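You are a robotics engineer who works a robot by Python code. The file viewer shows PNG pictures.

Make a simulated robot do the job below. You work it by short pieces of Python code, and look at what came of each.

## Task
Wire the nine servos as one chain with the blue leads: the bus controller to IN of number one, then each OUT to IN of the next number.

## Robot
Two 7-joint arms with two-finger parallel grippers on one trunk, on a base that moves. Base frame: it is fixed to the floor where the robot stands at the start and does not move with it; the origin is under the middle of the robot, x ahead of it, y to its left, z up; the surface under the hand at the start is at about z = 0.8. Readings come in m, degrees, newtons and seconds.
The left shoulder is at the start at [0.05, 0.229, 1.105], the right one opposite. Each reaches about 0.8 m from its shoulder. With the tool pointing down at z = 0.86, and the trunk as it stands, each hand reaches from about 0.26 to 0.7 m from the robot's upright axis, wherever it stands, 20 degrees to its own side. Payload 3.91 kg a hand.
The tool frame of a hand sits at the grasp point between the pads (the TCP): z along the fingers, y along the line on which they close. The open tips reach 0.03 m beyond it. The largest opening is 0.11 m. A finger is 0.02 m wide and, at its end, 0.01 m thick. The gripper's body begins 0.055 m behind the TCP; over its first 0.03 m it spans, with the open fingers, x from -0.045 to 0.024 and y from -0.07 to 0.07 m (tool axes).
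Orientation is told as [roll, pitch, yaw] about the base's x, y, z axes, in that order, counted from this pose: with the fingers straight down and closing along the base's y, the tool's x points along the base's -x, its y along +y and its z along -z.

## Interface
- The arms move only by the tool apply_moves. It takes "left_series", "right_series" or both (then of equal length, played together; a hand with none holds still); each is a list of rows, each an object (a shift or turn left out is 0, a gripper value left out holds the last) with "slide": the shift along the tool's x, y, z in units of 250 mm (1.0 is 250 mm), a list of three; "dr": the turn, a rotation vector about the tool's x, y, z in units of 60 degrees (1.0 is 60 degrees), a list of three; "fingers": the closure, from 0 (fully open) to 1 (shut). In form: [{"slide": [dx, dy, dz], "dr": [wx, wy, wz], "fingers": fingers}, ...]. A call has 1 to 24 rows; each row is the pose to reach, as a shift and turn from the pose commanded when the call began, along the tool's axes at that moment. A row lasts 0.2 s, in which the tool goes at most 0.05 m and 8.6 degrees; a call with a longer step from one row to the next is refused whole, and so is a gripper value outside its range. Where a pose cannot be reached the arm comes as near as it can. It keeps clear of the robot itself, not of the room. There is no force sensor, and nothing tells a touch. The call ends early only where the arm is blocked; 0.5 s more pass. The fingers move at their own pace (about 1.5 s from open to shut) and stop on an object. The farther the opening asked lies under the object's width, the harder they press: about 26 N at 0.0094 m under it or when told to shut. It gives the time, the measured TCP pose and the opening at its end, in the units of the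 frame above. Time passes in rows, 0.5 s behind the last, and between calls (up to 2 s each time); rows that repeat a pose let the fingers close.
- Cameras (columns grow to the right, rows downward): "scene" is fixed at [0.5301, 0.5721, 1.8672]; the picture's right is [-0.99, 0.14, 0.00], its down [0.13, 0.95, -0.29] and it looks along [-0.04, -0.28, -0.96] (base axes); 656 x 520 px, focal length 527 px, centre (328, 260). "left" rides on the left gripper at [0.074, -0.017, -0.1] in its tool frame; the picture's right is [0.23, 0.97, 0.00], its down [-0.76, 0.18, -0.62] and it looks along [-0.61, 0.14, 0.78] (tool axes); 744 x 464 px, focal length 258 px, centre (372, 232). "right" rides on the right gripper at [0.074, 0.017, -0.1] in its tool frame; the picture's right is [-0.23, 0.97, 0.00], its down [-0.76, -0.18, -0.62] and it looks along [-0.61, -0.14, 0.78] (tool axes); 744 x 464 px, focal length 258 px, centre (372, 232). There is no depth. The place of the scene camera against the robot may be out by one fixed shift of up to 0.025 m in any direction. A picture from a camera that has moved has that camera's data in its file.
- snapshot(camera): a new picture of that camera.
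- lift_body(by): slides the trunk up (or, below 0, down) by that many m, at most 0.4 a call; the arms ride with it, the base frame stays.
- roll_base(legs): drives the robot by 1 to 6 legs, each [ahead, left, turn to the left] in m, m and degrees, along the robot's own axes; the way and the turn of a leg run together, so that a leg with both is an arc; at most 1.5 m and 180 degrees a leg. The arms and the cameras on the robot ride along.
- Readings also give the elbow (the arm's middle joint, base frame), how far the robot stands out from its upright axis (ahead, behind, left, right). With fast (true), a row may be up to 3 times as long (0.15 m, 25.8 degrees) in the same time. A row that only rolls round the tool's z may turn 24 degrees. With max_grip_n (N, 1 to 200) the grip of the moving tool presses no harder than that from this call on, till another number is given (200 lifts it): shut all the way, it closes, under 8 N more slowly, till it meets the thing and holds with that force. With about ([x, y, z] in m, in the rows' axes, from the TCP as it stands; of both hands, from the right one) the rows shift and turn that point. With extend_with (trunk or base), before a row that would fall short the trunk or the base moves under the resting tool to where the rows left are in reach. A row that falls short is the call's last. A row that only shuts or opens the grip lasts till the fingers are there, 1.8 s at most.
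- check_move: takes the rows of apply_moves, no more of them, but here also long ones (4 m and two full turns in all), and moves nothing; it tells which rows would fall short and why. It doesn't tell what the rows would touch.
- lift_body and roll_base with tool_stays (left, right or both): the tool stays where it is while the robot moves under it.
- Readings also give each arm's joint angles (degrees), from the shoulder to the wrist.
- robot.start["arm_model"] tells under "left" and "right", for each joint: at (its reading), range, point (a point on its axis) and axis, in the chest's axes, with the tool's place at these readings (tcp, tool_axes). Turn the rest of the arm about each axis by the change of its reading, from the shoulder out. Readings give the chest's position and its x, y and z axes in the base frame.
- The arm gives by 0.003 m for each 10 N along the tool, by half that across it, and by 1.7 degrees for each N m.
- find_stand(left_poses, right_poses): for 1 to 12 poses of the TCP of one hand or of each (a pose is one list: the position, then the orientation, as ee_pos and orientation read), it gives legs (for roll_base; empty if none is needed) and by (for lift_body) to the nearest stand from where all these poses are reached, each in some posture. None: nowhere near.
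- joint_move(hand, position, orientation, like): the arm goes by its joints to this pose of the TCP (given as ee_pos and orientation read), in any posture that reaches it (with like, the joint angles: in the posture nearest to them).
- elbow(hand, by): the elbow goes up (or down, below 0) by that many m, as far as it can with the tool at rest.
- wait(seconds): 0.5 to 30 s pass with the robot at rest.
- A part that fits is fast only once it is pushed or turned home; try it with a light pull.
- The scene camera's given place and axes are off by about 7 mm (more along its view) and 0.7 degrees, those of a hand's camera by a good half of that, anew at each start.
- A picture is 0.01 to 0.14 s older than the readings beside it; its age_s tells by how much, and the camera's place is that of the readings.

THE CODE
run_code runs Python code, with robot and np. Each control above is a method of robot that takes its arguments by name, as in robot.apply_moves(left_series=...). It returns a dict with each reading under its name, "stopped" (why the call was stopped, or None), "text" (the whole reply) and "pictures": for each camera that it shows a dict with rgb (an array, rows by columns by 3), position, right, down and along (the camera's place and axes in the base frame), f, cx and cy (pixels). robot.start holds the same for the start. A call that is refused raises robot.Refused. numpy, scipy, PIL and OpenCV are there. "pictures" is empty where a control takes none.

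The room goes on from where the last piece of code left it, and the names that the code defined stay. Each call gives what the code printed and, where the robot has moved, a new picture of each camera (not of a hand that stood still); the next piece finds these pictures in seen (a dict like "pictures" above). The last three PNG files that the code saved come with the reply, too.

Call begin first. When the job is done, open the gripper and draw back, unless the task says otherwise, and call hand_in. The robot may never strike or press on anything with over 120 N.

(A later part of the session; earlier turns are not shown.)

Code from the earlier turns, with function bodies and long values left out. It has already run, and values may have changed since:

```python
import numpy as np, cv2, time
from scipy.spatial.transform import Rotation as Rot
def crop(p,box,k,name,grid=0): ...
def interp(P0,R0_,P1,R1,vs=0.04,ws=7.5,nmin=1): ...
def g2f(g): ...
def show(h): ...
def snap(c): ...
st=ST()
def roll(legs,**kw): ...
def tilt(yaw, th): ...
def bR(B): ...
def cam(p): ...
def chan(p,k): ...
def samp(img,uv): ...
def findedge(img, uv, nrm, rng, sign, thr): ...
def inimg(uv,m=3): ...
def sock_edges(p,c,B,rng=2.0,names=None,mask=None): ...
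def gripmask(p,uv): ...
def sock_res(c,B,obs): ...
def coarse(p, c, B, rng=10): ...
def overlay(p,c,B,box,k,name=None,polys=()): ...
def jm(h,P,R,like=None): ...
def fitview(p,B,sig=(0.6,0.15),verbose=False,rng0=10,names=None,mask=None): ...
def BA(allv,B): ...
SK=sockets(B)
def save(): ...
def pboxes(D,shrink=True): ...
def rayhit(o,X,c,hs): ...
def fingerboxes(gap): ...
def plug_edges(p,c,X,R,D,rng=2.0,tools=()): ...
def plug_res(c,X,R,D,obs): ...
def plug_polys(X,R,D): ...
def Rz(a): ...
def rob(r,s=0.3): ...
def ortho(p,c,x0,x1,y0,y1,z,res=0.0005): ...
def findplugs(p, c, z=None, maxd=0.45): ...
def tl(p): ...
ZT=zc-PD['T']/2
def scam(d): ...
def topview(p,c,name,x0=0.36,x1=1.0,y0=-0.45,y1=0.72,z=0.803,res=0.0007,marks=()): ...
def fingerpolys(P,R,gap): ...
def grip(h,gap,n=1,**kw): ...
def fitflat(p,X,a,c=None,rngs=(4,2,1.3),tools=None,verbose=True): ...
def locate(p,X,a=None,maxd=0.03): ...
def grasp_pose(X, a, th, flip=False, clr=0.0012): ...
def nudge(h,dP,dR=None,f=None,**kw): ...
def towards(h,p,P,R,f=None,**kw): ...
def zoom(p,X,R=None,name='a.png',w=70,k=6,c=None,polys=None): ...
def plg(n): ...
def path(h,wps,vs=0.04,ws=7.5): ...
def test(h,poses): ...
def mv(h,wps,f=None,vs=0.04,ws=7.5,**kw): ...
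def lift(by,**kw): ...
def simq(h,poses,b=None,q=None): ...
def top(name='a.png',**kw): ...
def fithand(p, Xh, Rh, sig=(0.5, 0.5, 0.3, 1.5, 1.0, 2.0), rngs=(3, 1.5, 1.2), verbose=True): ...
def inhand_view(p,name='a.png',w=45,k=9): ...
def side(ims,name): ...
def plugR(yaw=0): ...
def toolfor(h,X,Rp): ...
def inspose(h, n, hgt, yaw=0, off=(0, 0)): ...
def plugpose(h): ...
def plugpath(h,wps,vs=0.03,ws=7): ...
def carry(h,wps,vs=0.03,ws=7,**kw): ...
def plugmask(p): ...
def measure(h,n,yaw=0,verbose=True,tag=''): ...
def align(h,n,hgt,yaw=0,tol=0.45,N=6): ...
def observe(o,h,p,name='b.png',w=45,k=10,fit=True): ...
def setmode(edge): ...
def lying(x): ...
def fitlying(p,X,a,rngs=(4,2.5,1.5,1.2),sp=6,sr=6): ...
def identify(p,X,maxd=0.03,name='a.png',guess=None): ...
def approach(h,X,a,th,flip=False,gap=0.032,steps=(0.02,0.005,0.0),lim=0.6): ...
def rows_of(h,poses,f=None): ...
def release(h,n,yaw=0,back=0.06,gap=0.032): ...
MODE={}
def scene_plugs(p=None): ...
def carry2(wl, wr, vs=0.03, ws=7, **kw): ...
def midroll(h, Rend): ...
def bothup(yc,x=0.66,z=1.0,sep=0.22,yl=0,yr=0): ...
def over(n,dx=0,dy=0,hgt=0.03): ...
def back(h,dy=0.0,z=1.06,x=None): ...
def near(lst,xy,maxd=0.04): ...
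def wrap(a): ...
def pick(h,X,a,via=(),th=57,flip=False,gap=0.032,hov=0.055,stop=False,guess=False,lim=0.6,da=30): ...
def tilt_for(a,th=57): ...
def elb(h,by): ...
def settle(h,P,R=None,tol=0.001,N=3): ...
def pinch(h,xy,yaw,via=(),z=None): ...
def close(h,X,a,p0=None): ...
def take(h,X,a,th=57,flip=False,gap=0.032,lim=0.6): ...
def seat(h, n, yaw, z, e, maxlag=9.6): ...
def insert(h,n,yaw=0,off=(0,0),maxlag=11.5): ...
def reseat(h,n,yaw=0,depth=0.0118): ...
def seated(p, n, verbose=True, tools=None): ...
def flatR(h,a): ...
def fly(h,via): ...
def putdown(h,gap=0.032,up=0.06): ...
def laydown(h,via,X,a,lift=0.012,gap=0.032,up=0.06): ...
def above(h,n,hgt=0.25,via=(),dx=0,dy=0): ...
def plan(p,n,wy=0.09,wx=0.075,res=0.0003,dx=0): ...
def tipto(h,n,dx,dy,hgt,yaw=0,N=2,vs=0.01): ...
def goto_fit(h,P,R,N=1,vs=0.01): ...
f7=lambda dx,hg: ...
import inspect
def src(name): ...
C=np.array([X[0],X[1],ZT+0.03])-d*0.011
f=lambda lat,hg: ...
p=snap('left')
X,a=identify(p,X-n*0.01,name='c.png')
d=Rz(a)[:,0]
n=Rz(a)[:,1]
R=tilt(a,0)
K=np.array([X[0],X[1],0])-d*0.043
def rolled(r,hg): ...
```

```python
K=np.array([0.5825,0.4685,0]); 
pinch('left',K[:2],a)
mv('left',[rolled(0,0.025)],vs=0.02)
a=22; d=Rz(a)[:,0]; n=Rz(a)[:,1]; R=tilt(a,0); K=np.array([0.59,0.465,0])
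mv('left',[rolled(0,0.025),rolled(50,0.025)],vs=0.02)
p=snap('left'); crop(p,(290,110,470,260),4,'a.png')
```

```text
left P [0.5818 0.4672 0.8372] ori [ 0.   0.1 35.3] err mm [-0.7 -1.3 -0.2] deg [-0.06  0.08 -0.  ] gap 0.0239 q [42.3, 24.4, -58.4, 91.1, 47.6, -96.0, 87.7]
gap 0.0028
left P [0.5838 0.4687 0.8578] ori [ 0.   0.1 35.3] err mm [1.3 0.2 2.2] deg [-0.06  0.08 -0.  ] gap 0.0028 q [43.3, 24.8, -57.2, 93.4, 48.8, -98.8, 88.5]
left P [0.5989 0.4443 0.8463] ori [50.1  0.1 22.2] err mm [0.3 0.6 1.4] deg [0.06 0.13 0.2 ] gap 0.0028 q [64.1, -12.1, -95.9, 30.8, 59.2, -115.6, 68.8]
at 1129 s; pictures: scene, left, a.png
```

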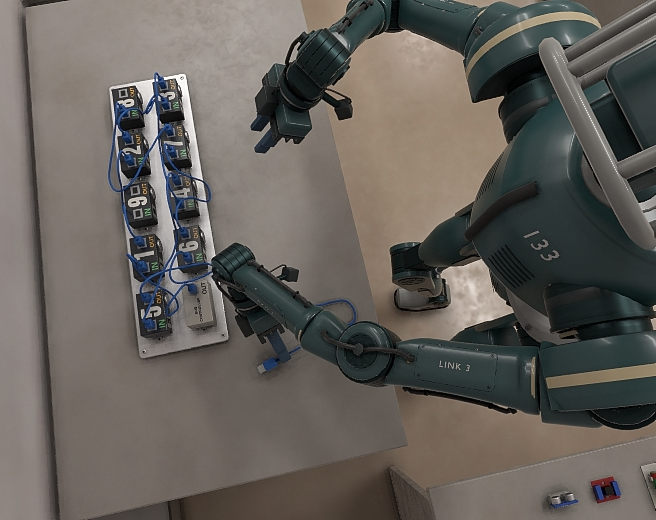

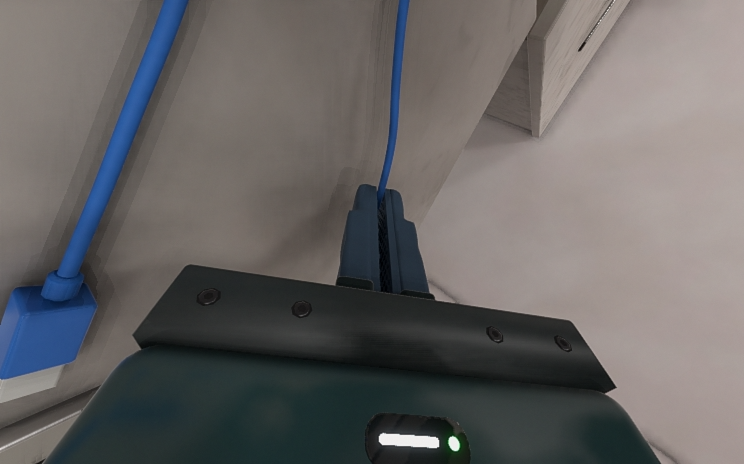

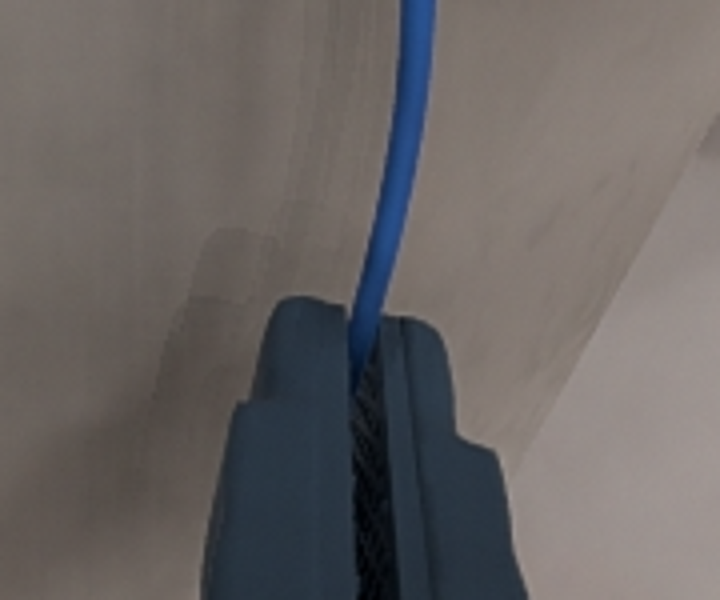

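```python
K=np.array([0.585,0.487,0])
mv('left',[rolled(50,0.025),rolled(50,0.014)],vs=0.01)
grip('left',0.011)
nudge('left',-st.cmd['left'][1][:,2]*0.025+[0,0,0.002],vs=0.01)
mv('left',[rolled(30,0.06),(np.array([0.595,0.49,0.89]),tilt(a,0))],f=g2f(0.028))
p=snap('left'); print(findplugs(p,cam(p))); X,a=identify(p,[0.625,0.503],name='c.png',maxd=0.04); print(X,a,st.edge)
```

```text
left P [0.5943 0.4673 0.8375] ori [49.9  0.  22.3] err mm [0.7 1.6 3.6] deg [-0.09 -0.04  0.3 ] gap 0.0028 q [64.9, -6.7, -100.6, 38.5, 64.7, -114.0, 72.4]
left P [0.5973 0.4904 0.8925] ori [ 0.   0.1 21.9] err mm [2.3 0.4 2.5] deg [-0.04  0.09 -0.1 ] gap 0.0279 q [74.2, 34.2, -92.9, 94.5, 75.9, -79.5, 84.2]
[(array([0.833 , 0.2764, 0.8078]), 108), (array([0.6668, 0.3435, 0.8078]), 344)]
Traceback (most recent call last):
  File "code135", line 6, in <module>
    p=snap('left'); print(findplugs(p,cam(p))); X,a=identify(p,[0.625,0.503],name='c.png',maxd=0.04); print(X,a,st.edge)
                                                    ~~~~~~~~^^^^^^^^^^^^^^^^^^^^^^^^^^^^^^^^^^^^^^^^
RuntimeError: no plug near
at 1134 s; pictures: scene, left
```

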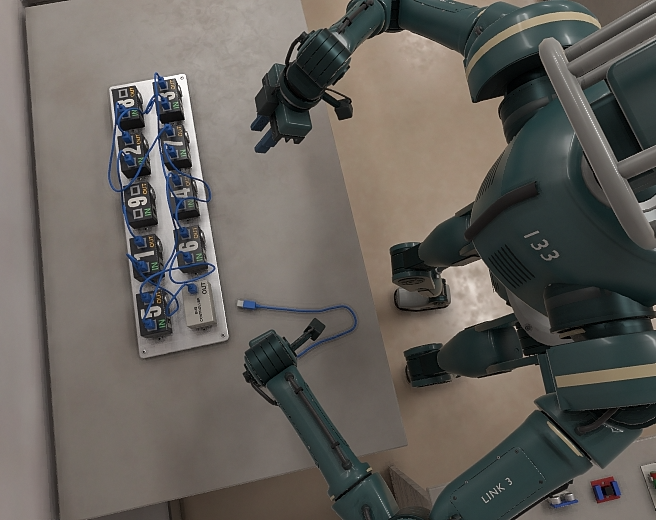

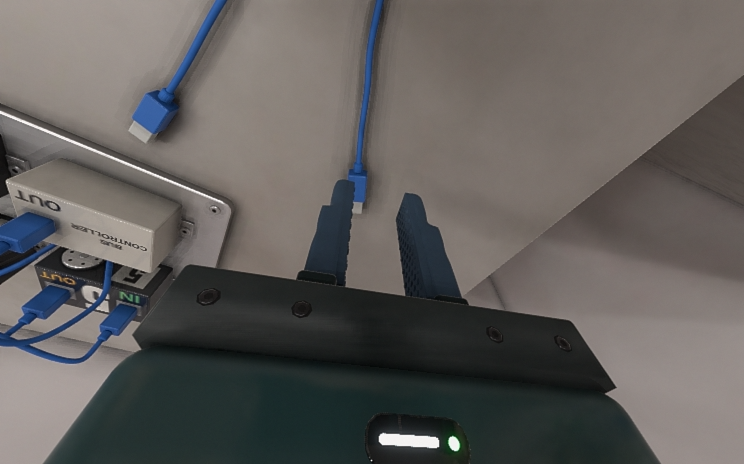

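```python
mv('left',[(np.array([0.625,0.488,0.89]),tilt(25,0))],f=g2f(0.034))
p=snap('left'); print(findplugs(p,cam(p))); X,a=identify(p,[0.635,0.495],name='c.png',maxd=0.04); print(X,a,st.edge)
```

```text
left P [0.6284 0.4883 0.8928] ori [ 0.   0.1 24.9] err mm [3.4 0.3 2.8] deg [-0.04  0.09 -0.1 ] gap 0.0338 q [74.4, 30.9, -91.5, 86.5, 77.1, -79.8, 82.2]
[(array([0.8163, 0.2841, 0.8068]), 100), (array([0.6662, 0.3428, 0.8068]), 344), (array([0.6325, 0.4956, 0.8068]), 32)]
flat [633.  494.8  28.8   0.3   0.5] rms 0.14 n 48
edge [631.5 494.2  30.6   1.9  -8.4] rms 0.36 n 38
[0.633  0.4948 0.8068] 28.815134760647673 False
at 1135 s; pictures: scene, left, c.png
```

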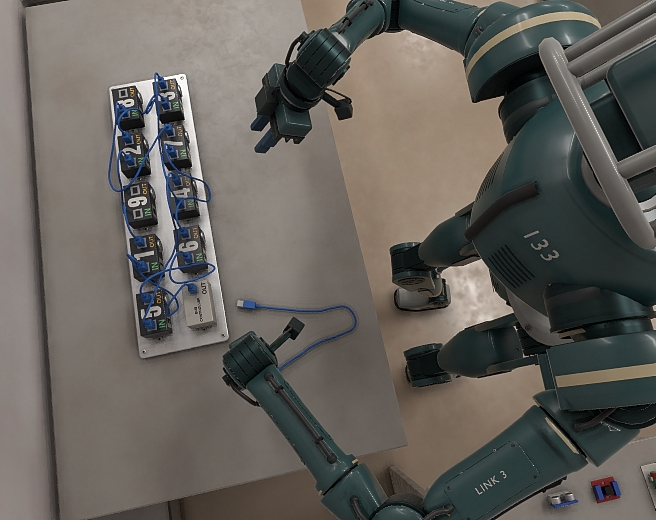

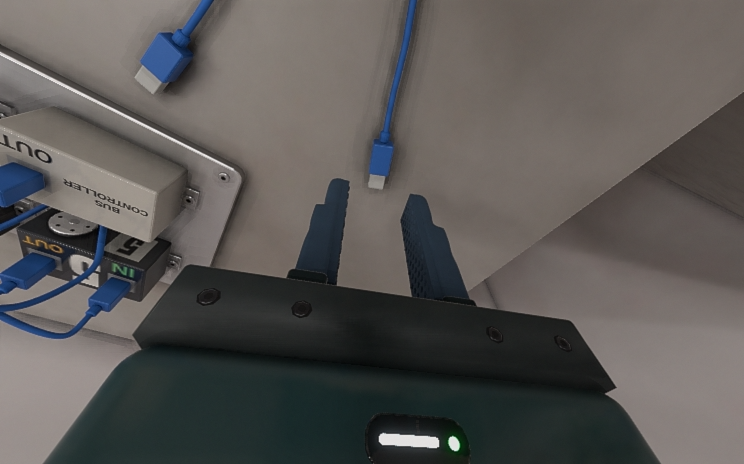

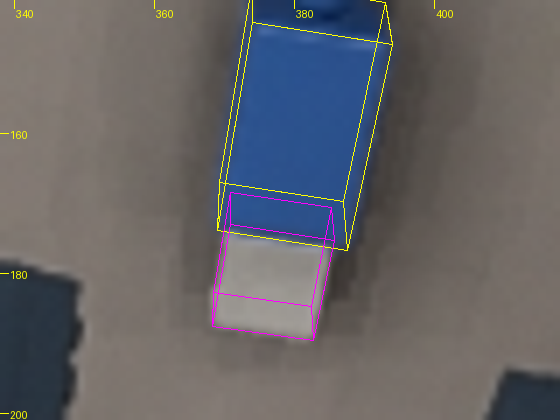

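```python
mv('left',[([0.62,0.51,1.0],tilt(-20,0)),([0.58,0.63,1.02],tilt(-90,0))],f=g2f(0.032))
mv('right',[([0.60,0.10,1.04],tilt(90,0))])
roll([[0.008,0.03,0]]); print(st.base)
r=robot.wait(seconds=0.5); print(r['left_elbow'],r['right_elbow'])
if r['right_elbow'][2]<1.12: elb('right',1.15-r['right_elbow'][2])
X,a=pick('right',[0.666,0.343],-12,via=[([0.60,0.27,0.97],tilt(170,-45))])
print(MODE)
carry('right',[(X+[0,0,0.02],None),([0.655,0.28,0.85],Rz(15))])
print(scene_plugs())
```

```text
left P [0.5811 0.6296 1.0219] ori [ -0.2  -0.3 -89.8] err mm [ 1.1 -0.4  1.9] deg [-0.3  0.2  0.2] gap 0.032 q [87.0, 58.7, -87.3, 106.2, 88.7, -90.3, -42.0]
right P [0.6013 0.1002 1.0403] ori [ 0.1  0.  90.3] err mm [1.3 0.2 0.3] deg [-0.   0.1  0.3] gap 0.0319 q [71.7, 49.8, -63.2, 100.9, 80.7, -104.4, -43.6]
[ 0.1442  0.3881 -0.3   ]
[0.3745, 0.8644, 1.2116] [0.3981, -0.0707, 1.1577]
right P [0.6339 0.3487 0.8835] ori [ -0.2  57.2 167.9] err mm [ 1.4 -1.4  2. ] deg [ 0.06 -0.22  0.07] gap 0.0319 q [63.5, 14.5, -104.6, 97.6, 5.3, -91.2, -70.0]
flat [664.8 344.7 344.6  -0.1   0.8] rms 0.13 n 48
edge [663.7 345.1 345.9   0.5  -8.5] rms 0.44 n 40
grasp err [-0.1  0.2 -0.1] plug (array([664.4, 344.7, 344.8,   1. ,   1.9]), 0.17, 56)
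gap 0.0139 fit (array([664.5, 344.2, 344.9,   0.5,   0. ]), 0.17, 30) in tool [ 2.5  0.6 39.7] angle 32.7
{'right': False, 'left': False}
right P [0.6218 0.2696 0.8724] ori [   0.1   57.2 -164.7] err mm [ 0.5 -2.   3.1] deg [-0.07  0.05  0.22] gap 0.0139 q [70.9, 39.3, -117.2, 111.9, -8.9, -58.5, -74.3]
[(array([0.629, 0.495, 0.807]), 48)]
at 1153 s; pictures: scene, right, left, a.png
```

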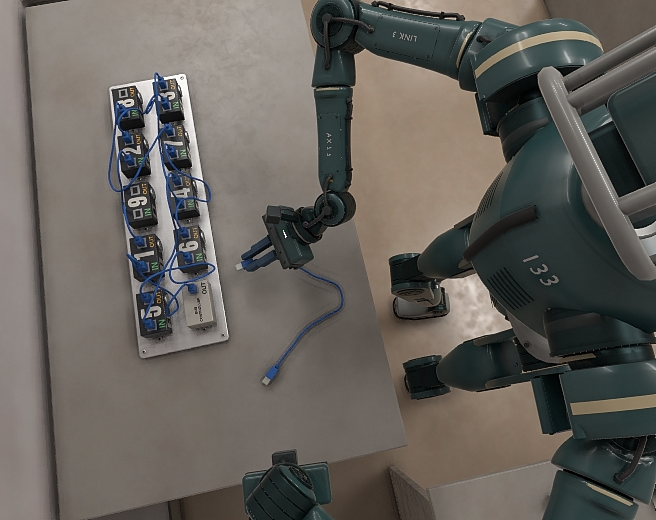

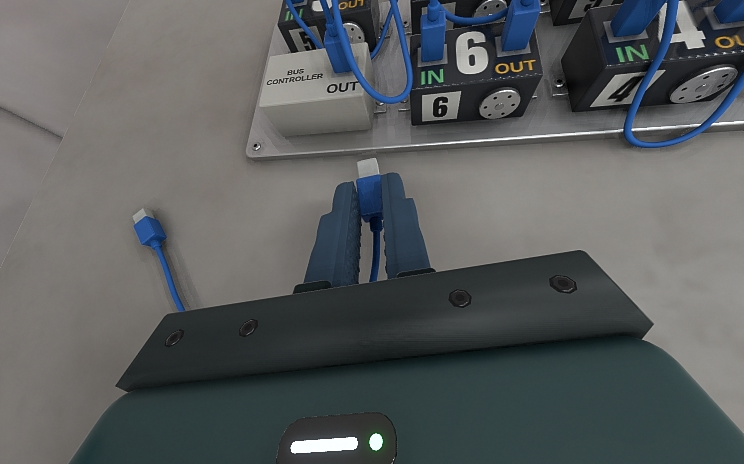

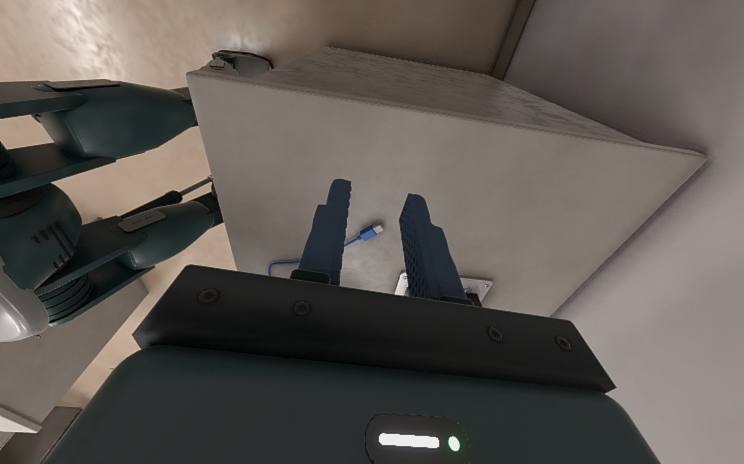

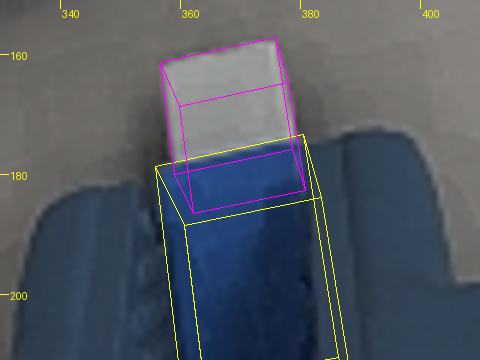

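```python
carry('right',[([0.655,0.295,0.85],Rz(30))])
pl=scene_plugs(); print(pl)
X0,a0=near(pl,[0.63,0.495])
X,a=pick('left',X0,a0,via=[([0.58,0.62,1.0],tilt(-90,0)),([0.58,0.55,0.97],tilt(205,-45))])
print(MODE)
```

```text
right P [0.6236 0.2773 0.87  ] ori [   0.2   57.1 -149.6] err mm [-1.  -0.8  0.7] deg [-0.18  0.09  0.23] gap 0.0139 q [74.7, 42.4, -120.7, 109.5, -14.9, -40.1, -76.3]
[(array([0.864, 0.227, 0.807]), 276), (array([0.629, 0.494, 0.807]), 48)]
left P [0.6074 0.4697 0.8842] ori [  -0.2   57.  -132. ] err mm [1.3 1.1 2.7] deg [0.07 0.08 0.17] gap 0.032 q [72.0, 5.0, -112.9, 87.9, 35.5, -111.3, -39.8]
flat [629.2 495.4  48.6  -1.6   0.2] rms 0.18 n 49
edge [628.7 494.4  46.7   0.9   8.9] rms 0.46 n 39
grasp err [-0.8 -0.1 -0.1] plug (array([629.6, 494.7,  48.1,   0.5,  -0.7]), 0.3, 52)
gap 0.0134 fit (array([628.7, 494.3,  47.7,  -0.1,   0. ]), 0.18, 29) in tool [ 2.5 -0.1 40.2] angle 33.3
{'right': False, 'left': False}
at 1162 s; pictures: scene, right, left, a.png
```

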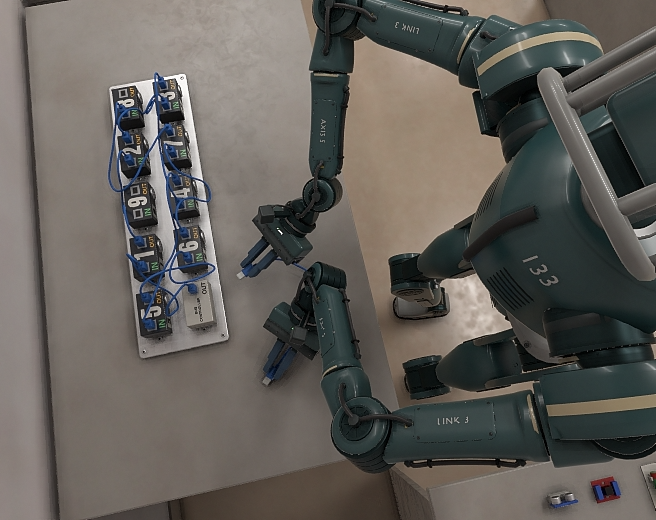

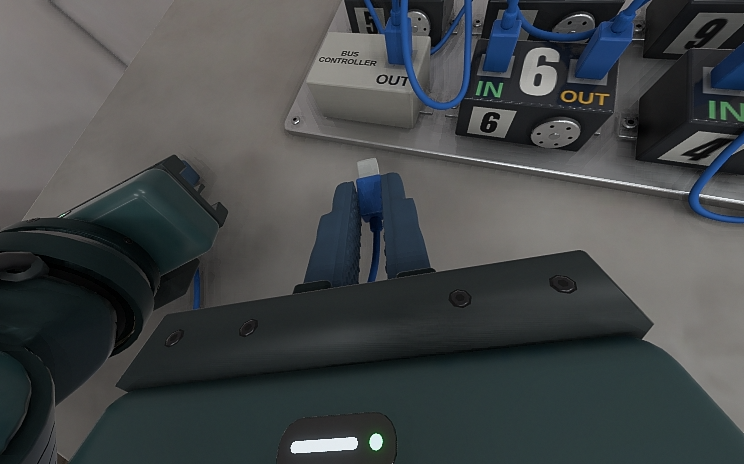

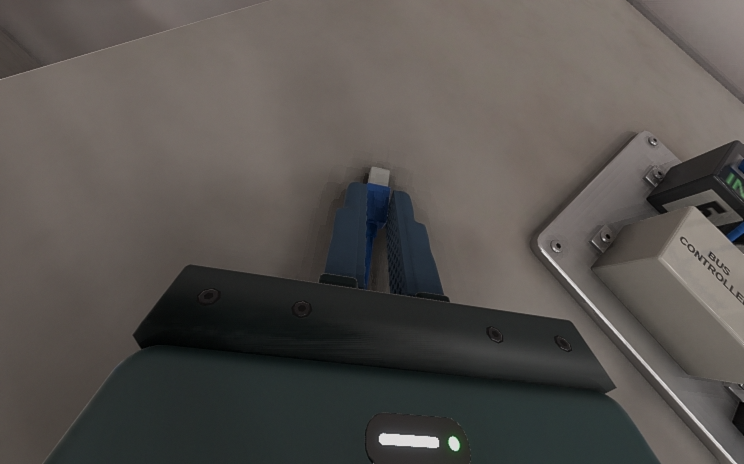

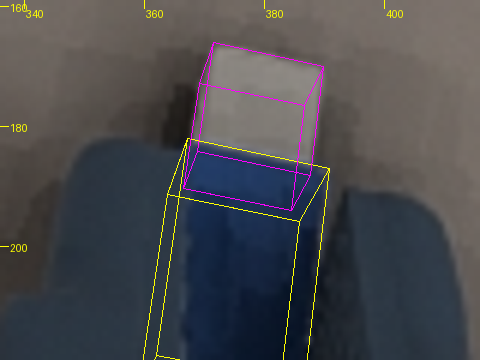

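```python
carry('left',[(X+[0,0,0.03],None),([0.64,0.49,0.86],Rz(15))])
bothup(0.39,x=0.65,z=1.02,sep=0.23); show('left'); show('right')
roll([[0,-0.385,0]]); print(st.base)
roll([[0.205-st.base[0],0,0]]); print(st.base)
carry2([(over('9i',0.02,-0.01,0.14),plugR(0))],[(over('8o',0.02,0.01,0.14),plugR(0))]); show('left'); show('right')
p=measure('right','8o'); q=measure('left','9i')
```

```text
left P [0.6051 0.4816 0.8798] ori [  -0.4   56.9 -165.3] err mm [-1.1  0.7 -0.1] deg [ 0.26 -0.11  0.03] gap 0.0134 q [80.1, 16.3, -127.1, 108.3, 17.4, -91.9, -47.7]
left P [0.6295 0.5046 1.0548] ori [  0.  -33.3   4.7] err mm [-0.6  1.2 -0.2] deg [ 0.   -0.03 -0.12] gap 0.0134 q [72.5, 35.1, -69.9, 117.0, 48.0, -99.0, 76.2]
right P [0.6297 0.2721 1.0568] ori [ -0.1 -32.7   5. ] err mm [-1.1 -0.7  2.1] deg [-0.09  0.03  0.12] gap 0.014 q [66.4, 33.9, -62.0, 116.8, 47.3, -97.8, 62.7]
left P [0.6295 0.5046 1.0548] ori [  0.  -33.3   4.7] err mm [-0.6  1.2 -0.2] deg [ 0.   -0.03 -0.12] gap 0.0134 q [72.5, 35.1, -69.9, 117.0, 48.0, -99.0, 76.2]
right P [0.6297 0.2721 1.0568] ori [ -0.1 -32.7   5. ] err mm [-1.1 -0.7  2.1] deg [-0.09  0.03  0.12] gap 0.014 q [66.4, 33.9, -62.0, 116.8, 47.3, -97.8, 62.7]
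[ 0.1443  0.0115 -0.    ]
[0.2002 0.0108 0.4   ]
left P [0.8592 0.1338 1.0331] ori [ -0.  -33.2   5. ] err mm [ 2.7  1.9 -0.6] deg [-0.01  0.07  0.18] gap 0.0134 q [76.5, 20.6, -70.9, 72.1, 46.9, -79.1, 53.4]
right P [ 0.8778 -0.1318  1.0356] ori [ -0.3 -32.9   4.9] err mm [-1.5 -0.5  2.1] deg [-0.24 -0.18 -0.08] gap 0.014 q [72.9, 21.1, -61.8, 67.2, 47.6, -75.9, 34.9]
left P [0.8592 0.1338 1.0331] ori [ -0.  -33.2   5. ] err mm [ 2.7  1.9 -0.6] deg [-0.01  0.07  0.18] gap 0.0134 q [76.5, 20.6, -70.9, 72.1, 46.9, -79.1, 53.4]
right P [ 0.8778 -0.1318  1.0356] ori [ -0.3 -32.9   4.9] err mm [-1.5 -0.5  2.1] deg [-0.24 -0.18 -0.08] gap 0.014 q [72.9, 21.1, -61.8, 67.2, 47.6, -75.9, 34.9]
 8o tip mm [ 18.79   9.09 142.12] deg [-0.2 -0.1 -0.1] n 0 d None
 9i tip mm [ 22.28  -8.89 139.39] deg [0.  0.1 0.2] n 50 d [-0.6 -0.4 -0.1]
at 1179 s; pictures: scene, right, left
```

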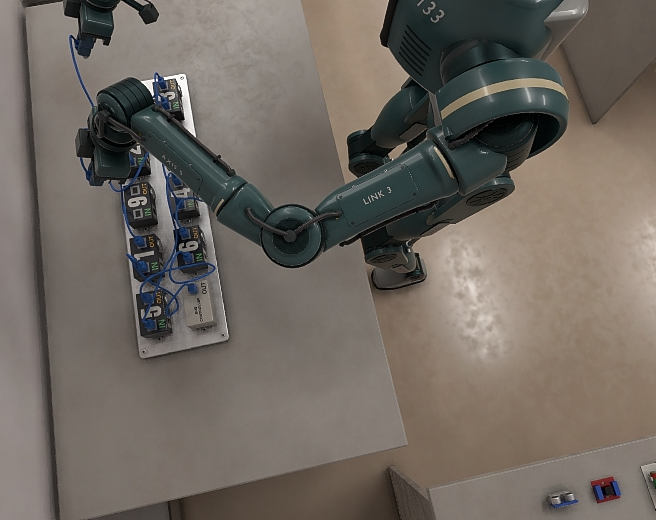

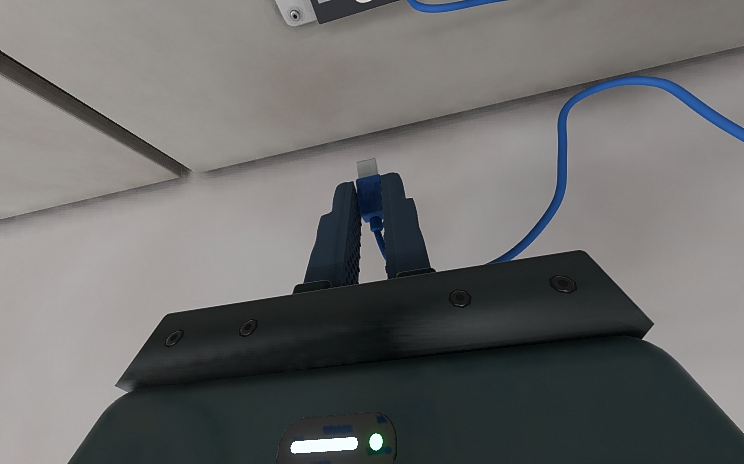

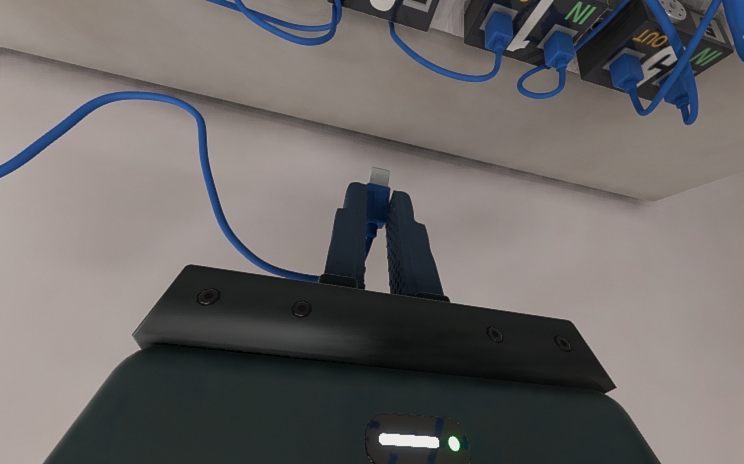

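```python
carry2([(over('9i',0.008,-0.003,0.075),plugR(0))],[(over('8o',0.006,0.0,0.04),plugR(0))],vs=0.02)
p=tipto('right','8o',0.0,0.0,0.008)
crop(p,(250,20,520,260),3,'a.png')
```

```text
left P [0.845  0.1396 0.97  ] ori [  0.1 -33.2   4.9] err mm [1.  1.8 1.3] deg [0.08 0.08 0.13] gap 0.0134 q [70.3, 22.9, -73.4, 74.9, 42.8, -74.1, 56.9]
right P [ 0.8671 -0.1423  0.9328] ori [ -0.3 -32.9   4.9] err mm [ 0.9  0.1 -0.7] deg [-0.24 -0.18 -0.08] gap 0.0139 q [63.8, 23.1, -65.6, 67.2, 43.2, -65.4, 37.6]
 8o tip mm [-0.21  0.1   8.41] deg [0.1 0.1 0.2] n 47 d [ 0.3 -0.7  0.3]
at 1182 s; pictures: scene, right, left, a.png
```

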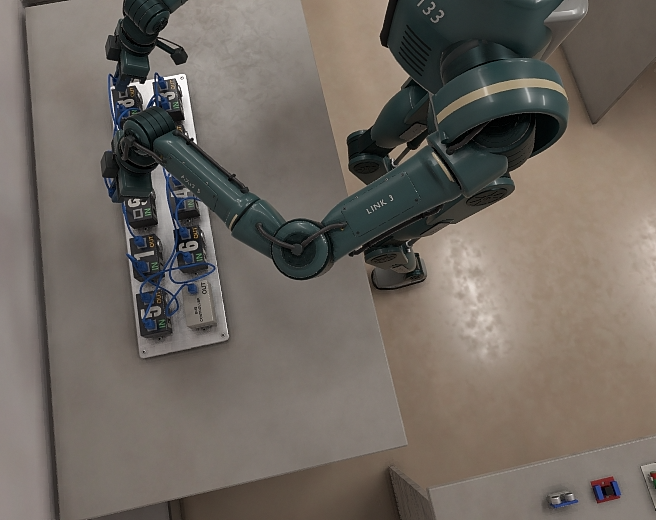

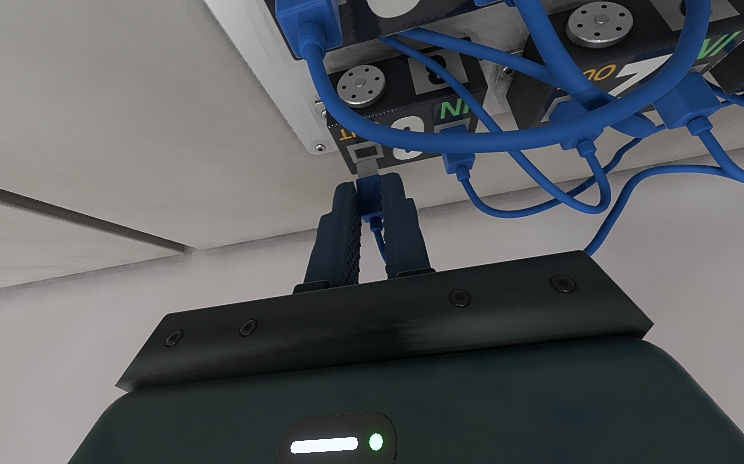

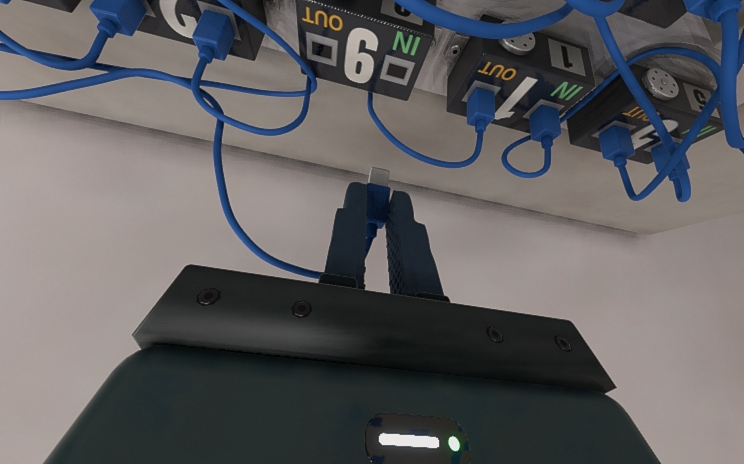

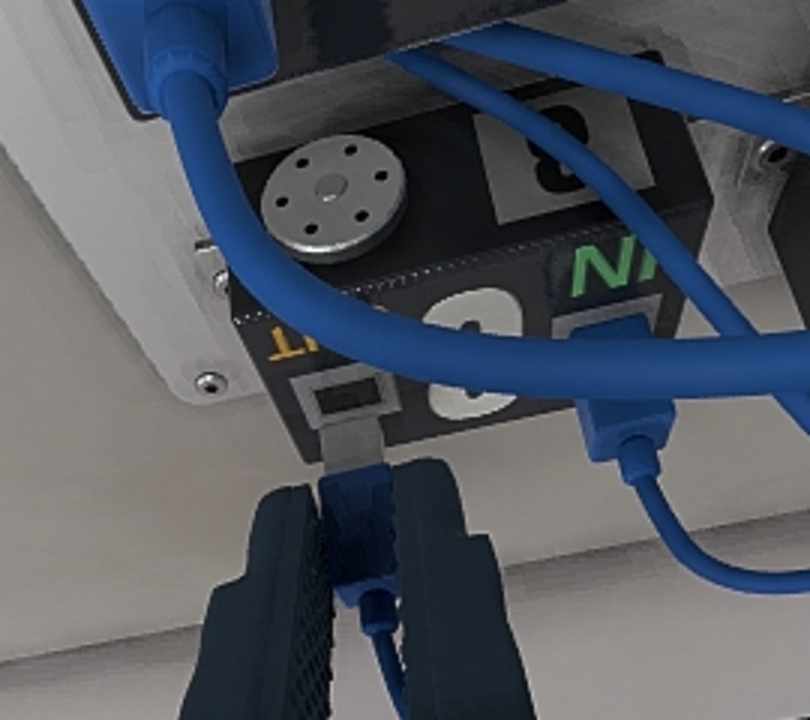

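```python
try:
    r=insert('right','8o',yaw=0,off=(-0.00025,0.0002))
except Exception as e: print('ERR',e)
```

```text
aligned [ 0.01 -0.15  4.7 ] [-0.  -0.3 -0.3] n 36
in hand d [ 0.12  0.31  0.07 -0.55 -0.01 -0.03] n 26 rms 0.31
push [(2.2, 1.5), (-0.3, -0.5), (-2.8, -1.8), (-5.3, -3.3), (-7.8, -5.8), (-9.8, -6.4), (-11.8, -7.0), (-13.8, -7.7), (-15.8, -11.0)]
8o seat [(-17.8, -12.19), (-19.8, -12.22), (-21.8, -12.08)] home [ -0.19   0.23 -12.08] under pull [  0.07   0.49 -12.3 ]
at 1189 s; pictures: scene, right, a.png
```

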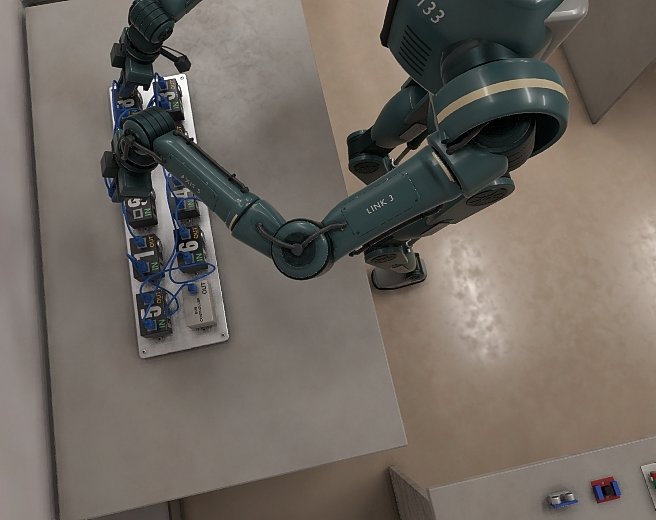

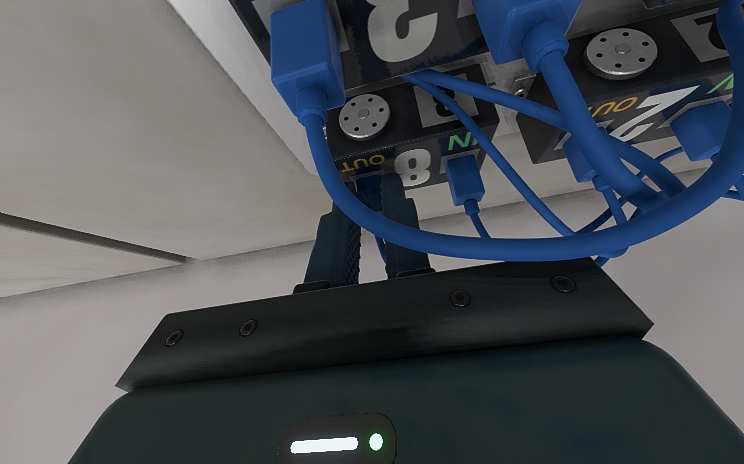

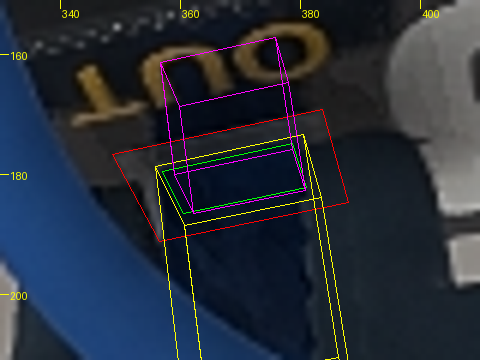

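```python
grip('right',0.032); p=release('right','8o'); 
try: seated(p,'8o')
except Exception as e: print('ERR',e)
back('right',dy=-0.05)
p=tipto('left','9i',0.003,0.0,0.025,vs=0.015)
p=tipto('left','9i',0.0,0.0,0.008)
crop(p,(250,20,520,260),3,'b.png')
```

```text
8o housing offset mm [0.04 0.12 0.48] n 30 rms 0.16
right P [ 0.6397 -0.1953  1.0587] ori [  0.1 -33.    4.6] err mm [-0.8  0.9 -1.3] deg [ 0.21 -0.02  0.2 ] gap 0.0319 q [60.2, 55.7, -54.8, 132.1, 54.3, -92.6, 60.3]
 9i tip mm [ 2.86 -1.47 24.66] deg [0.  0.1 0.2] n 125 d [0.2 0.4 0.5]
 9i tip mm [0.84 0.69 7.79] deg [ 0.  -0.  -0.3] n 129 d [-0.2  0.3  0.2]
at 1197 s; pictures: scene, right, left, a.png, b.png
```

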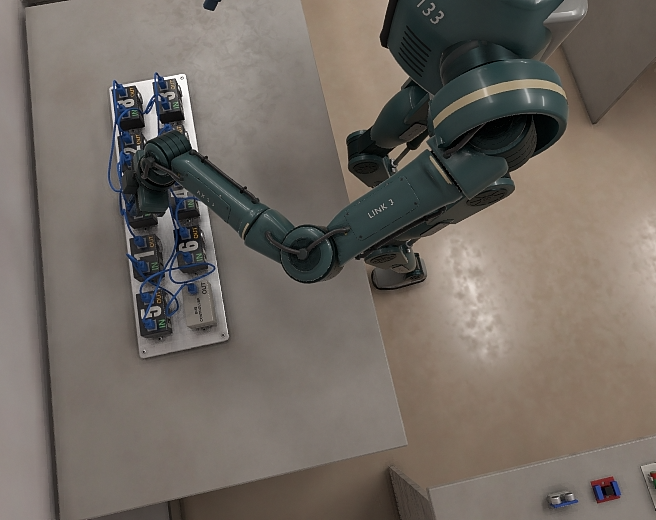

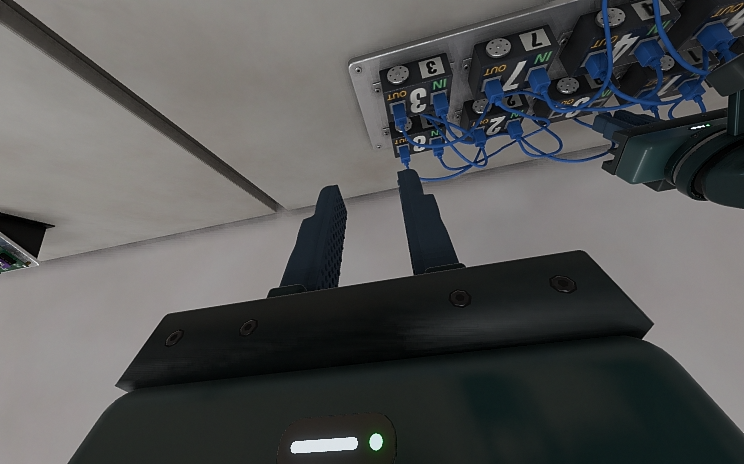

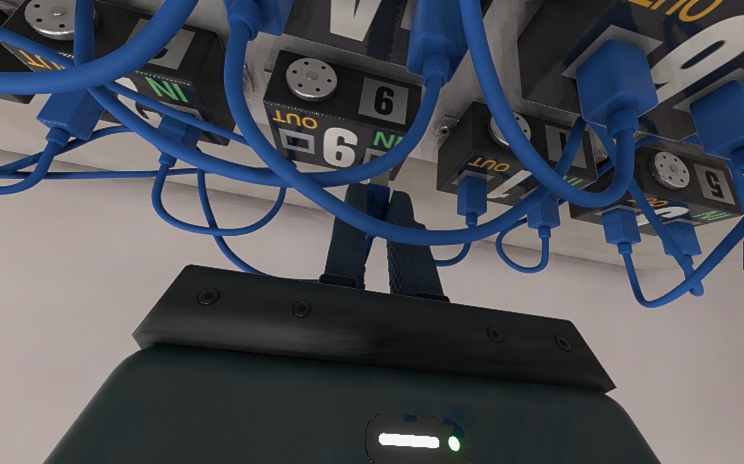

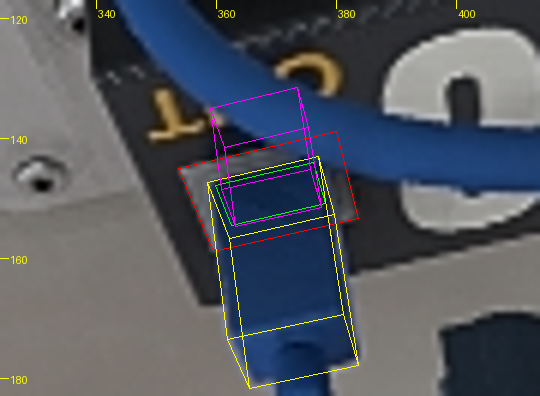

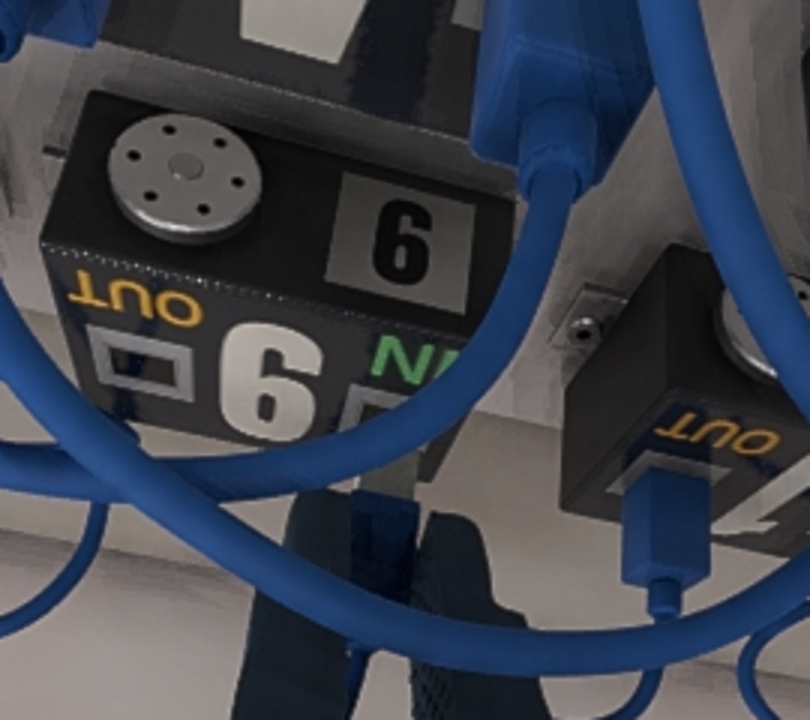

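```python
try:
    r=insert('left','9i',yaw=0,off=(-0.00025,0.0001))
except Exception as e: print('ERR',e)
```

```text
aligned [-0.22  0.3   4.49] [ 0.1  0.  -0.3] n 129
held plug not seen
push [(2.0, 2.7), (-0.5, -0.5), (-3.0, -2.2), (-5.5, -4.9), (-8.0, -5.7), (-10.0, -6.7), (-12.0, -6.9), (-14.0, -8.0), (-16.0, -11.8)]
9i seat [(-18.0, -12.16), (-20.0, -12.21), (-21.8, -12.19)] home [ -0.1   -0.23 -12.19] under pull [ -0.24  -0.2  -12.19]
at 1206 s; pictures: scene, left, a.png
```

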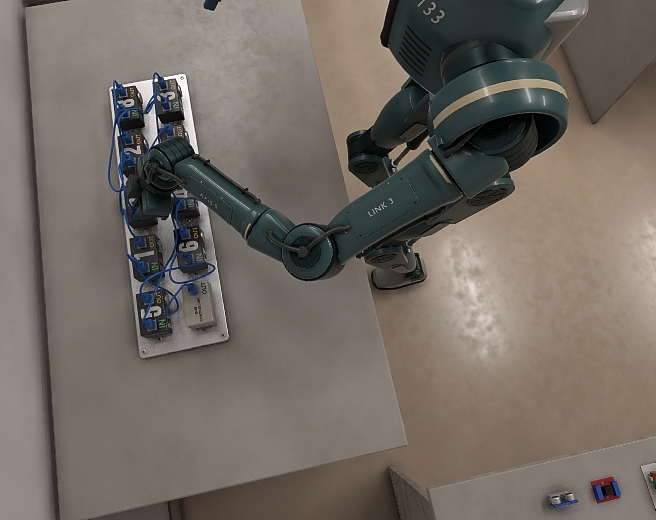

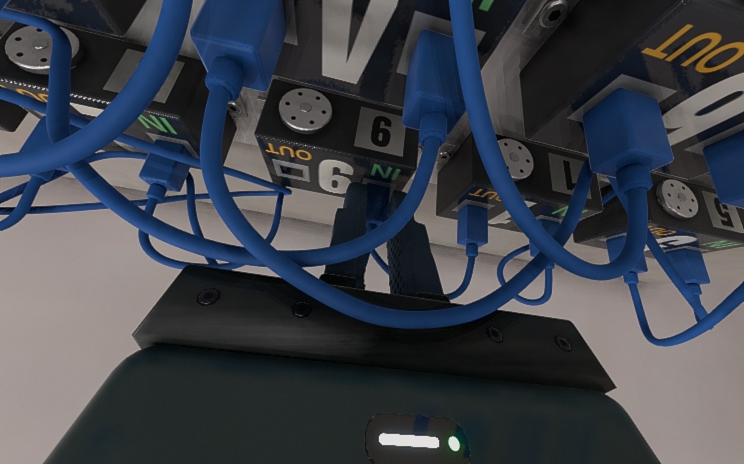

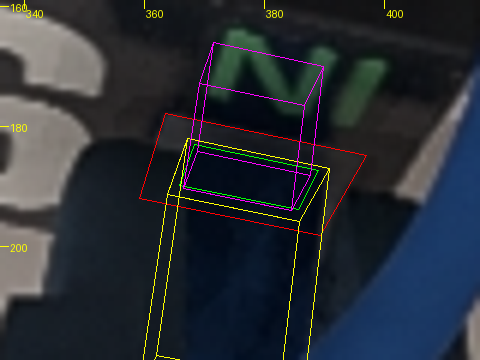

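```python
grip('left',0.032); p=release('left','9i'); 
try: seated(p,'9i')
except Exception as e: print('ERR',e)
back('left',dy=0.1)
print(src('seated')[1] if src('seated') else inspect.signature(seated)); print(list(SK))
top('b.png',x0=0.66,x1=0.98,y0=-0.25,y1=0.45,res=0.0005,z=0.846)
```

```text
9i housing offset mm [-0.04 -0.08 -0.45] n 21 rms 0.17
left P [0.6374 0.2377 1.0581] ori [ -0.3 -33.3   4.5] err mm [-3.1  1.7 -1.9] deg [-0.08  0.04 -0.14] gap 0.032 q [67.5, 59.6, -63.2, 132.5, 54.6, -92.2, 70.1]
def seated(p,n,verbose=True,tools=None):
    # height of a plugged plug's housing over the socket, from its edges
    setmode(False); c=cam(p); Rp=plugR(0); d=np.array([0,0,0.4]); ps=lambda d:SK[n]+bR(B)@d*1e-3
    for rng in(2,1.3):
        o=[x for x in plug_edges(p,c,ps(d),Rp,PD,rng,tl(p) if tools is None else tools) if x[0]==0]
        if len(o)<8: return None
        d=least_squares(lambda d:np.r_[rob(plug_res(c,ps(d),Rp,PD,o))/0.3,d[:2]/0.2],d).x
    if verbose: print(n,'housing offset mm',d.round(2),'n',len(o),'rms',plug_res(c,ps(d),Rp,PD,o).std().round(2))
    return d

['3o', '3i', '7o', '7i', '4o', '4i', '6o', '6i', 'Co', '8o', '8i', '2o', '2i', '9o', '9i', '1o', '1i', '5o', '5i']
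at 1210 s; pictures: scene, left, a.png, b.png
```

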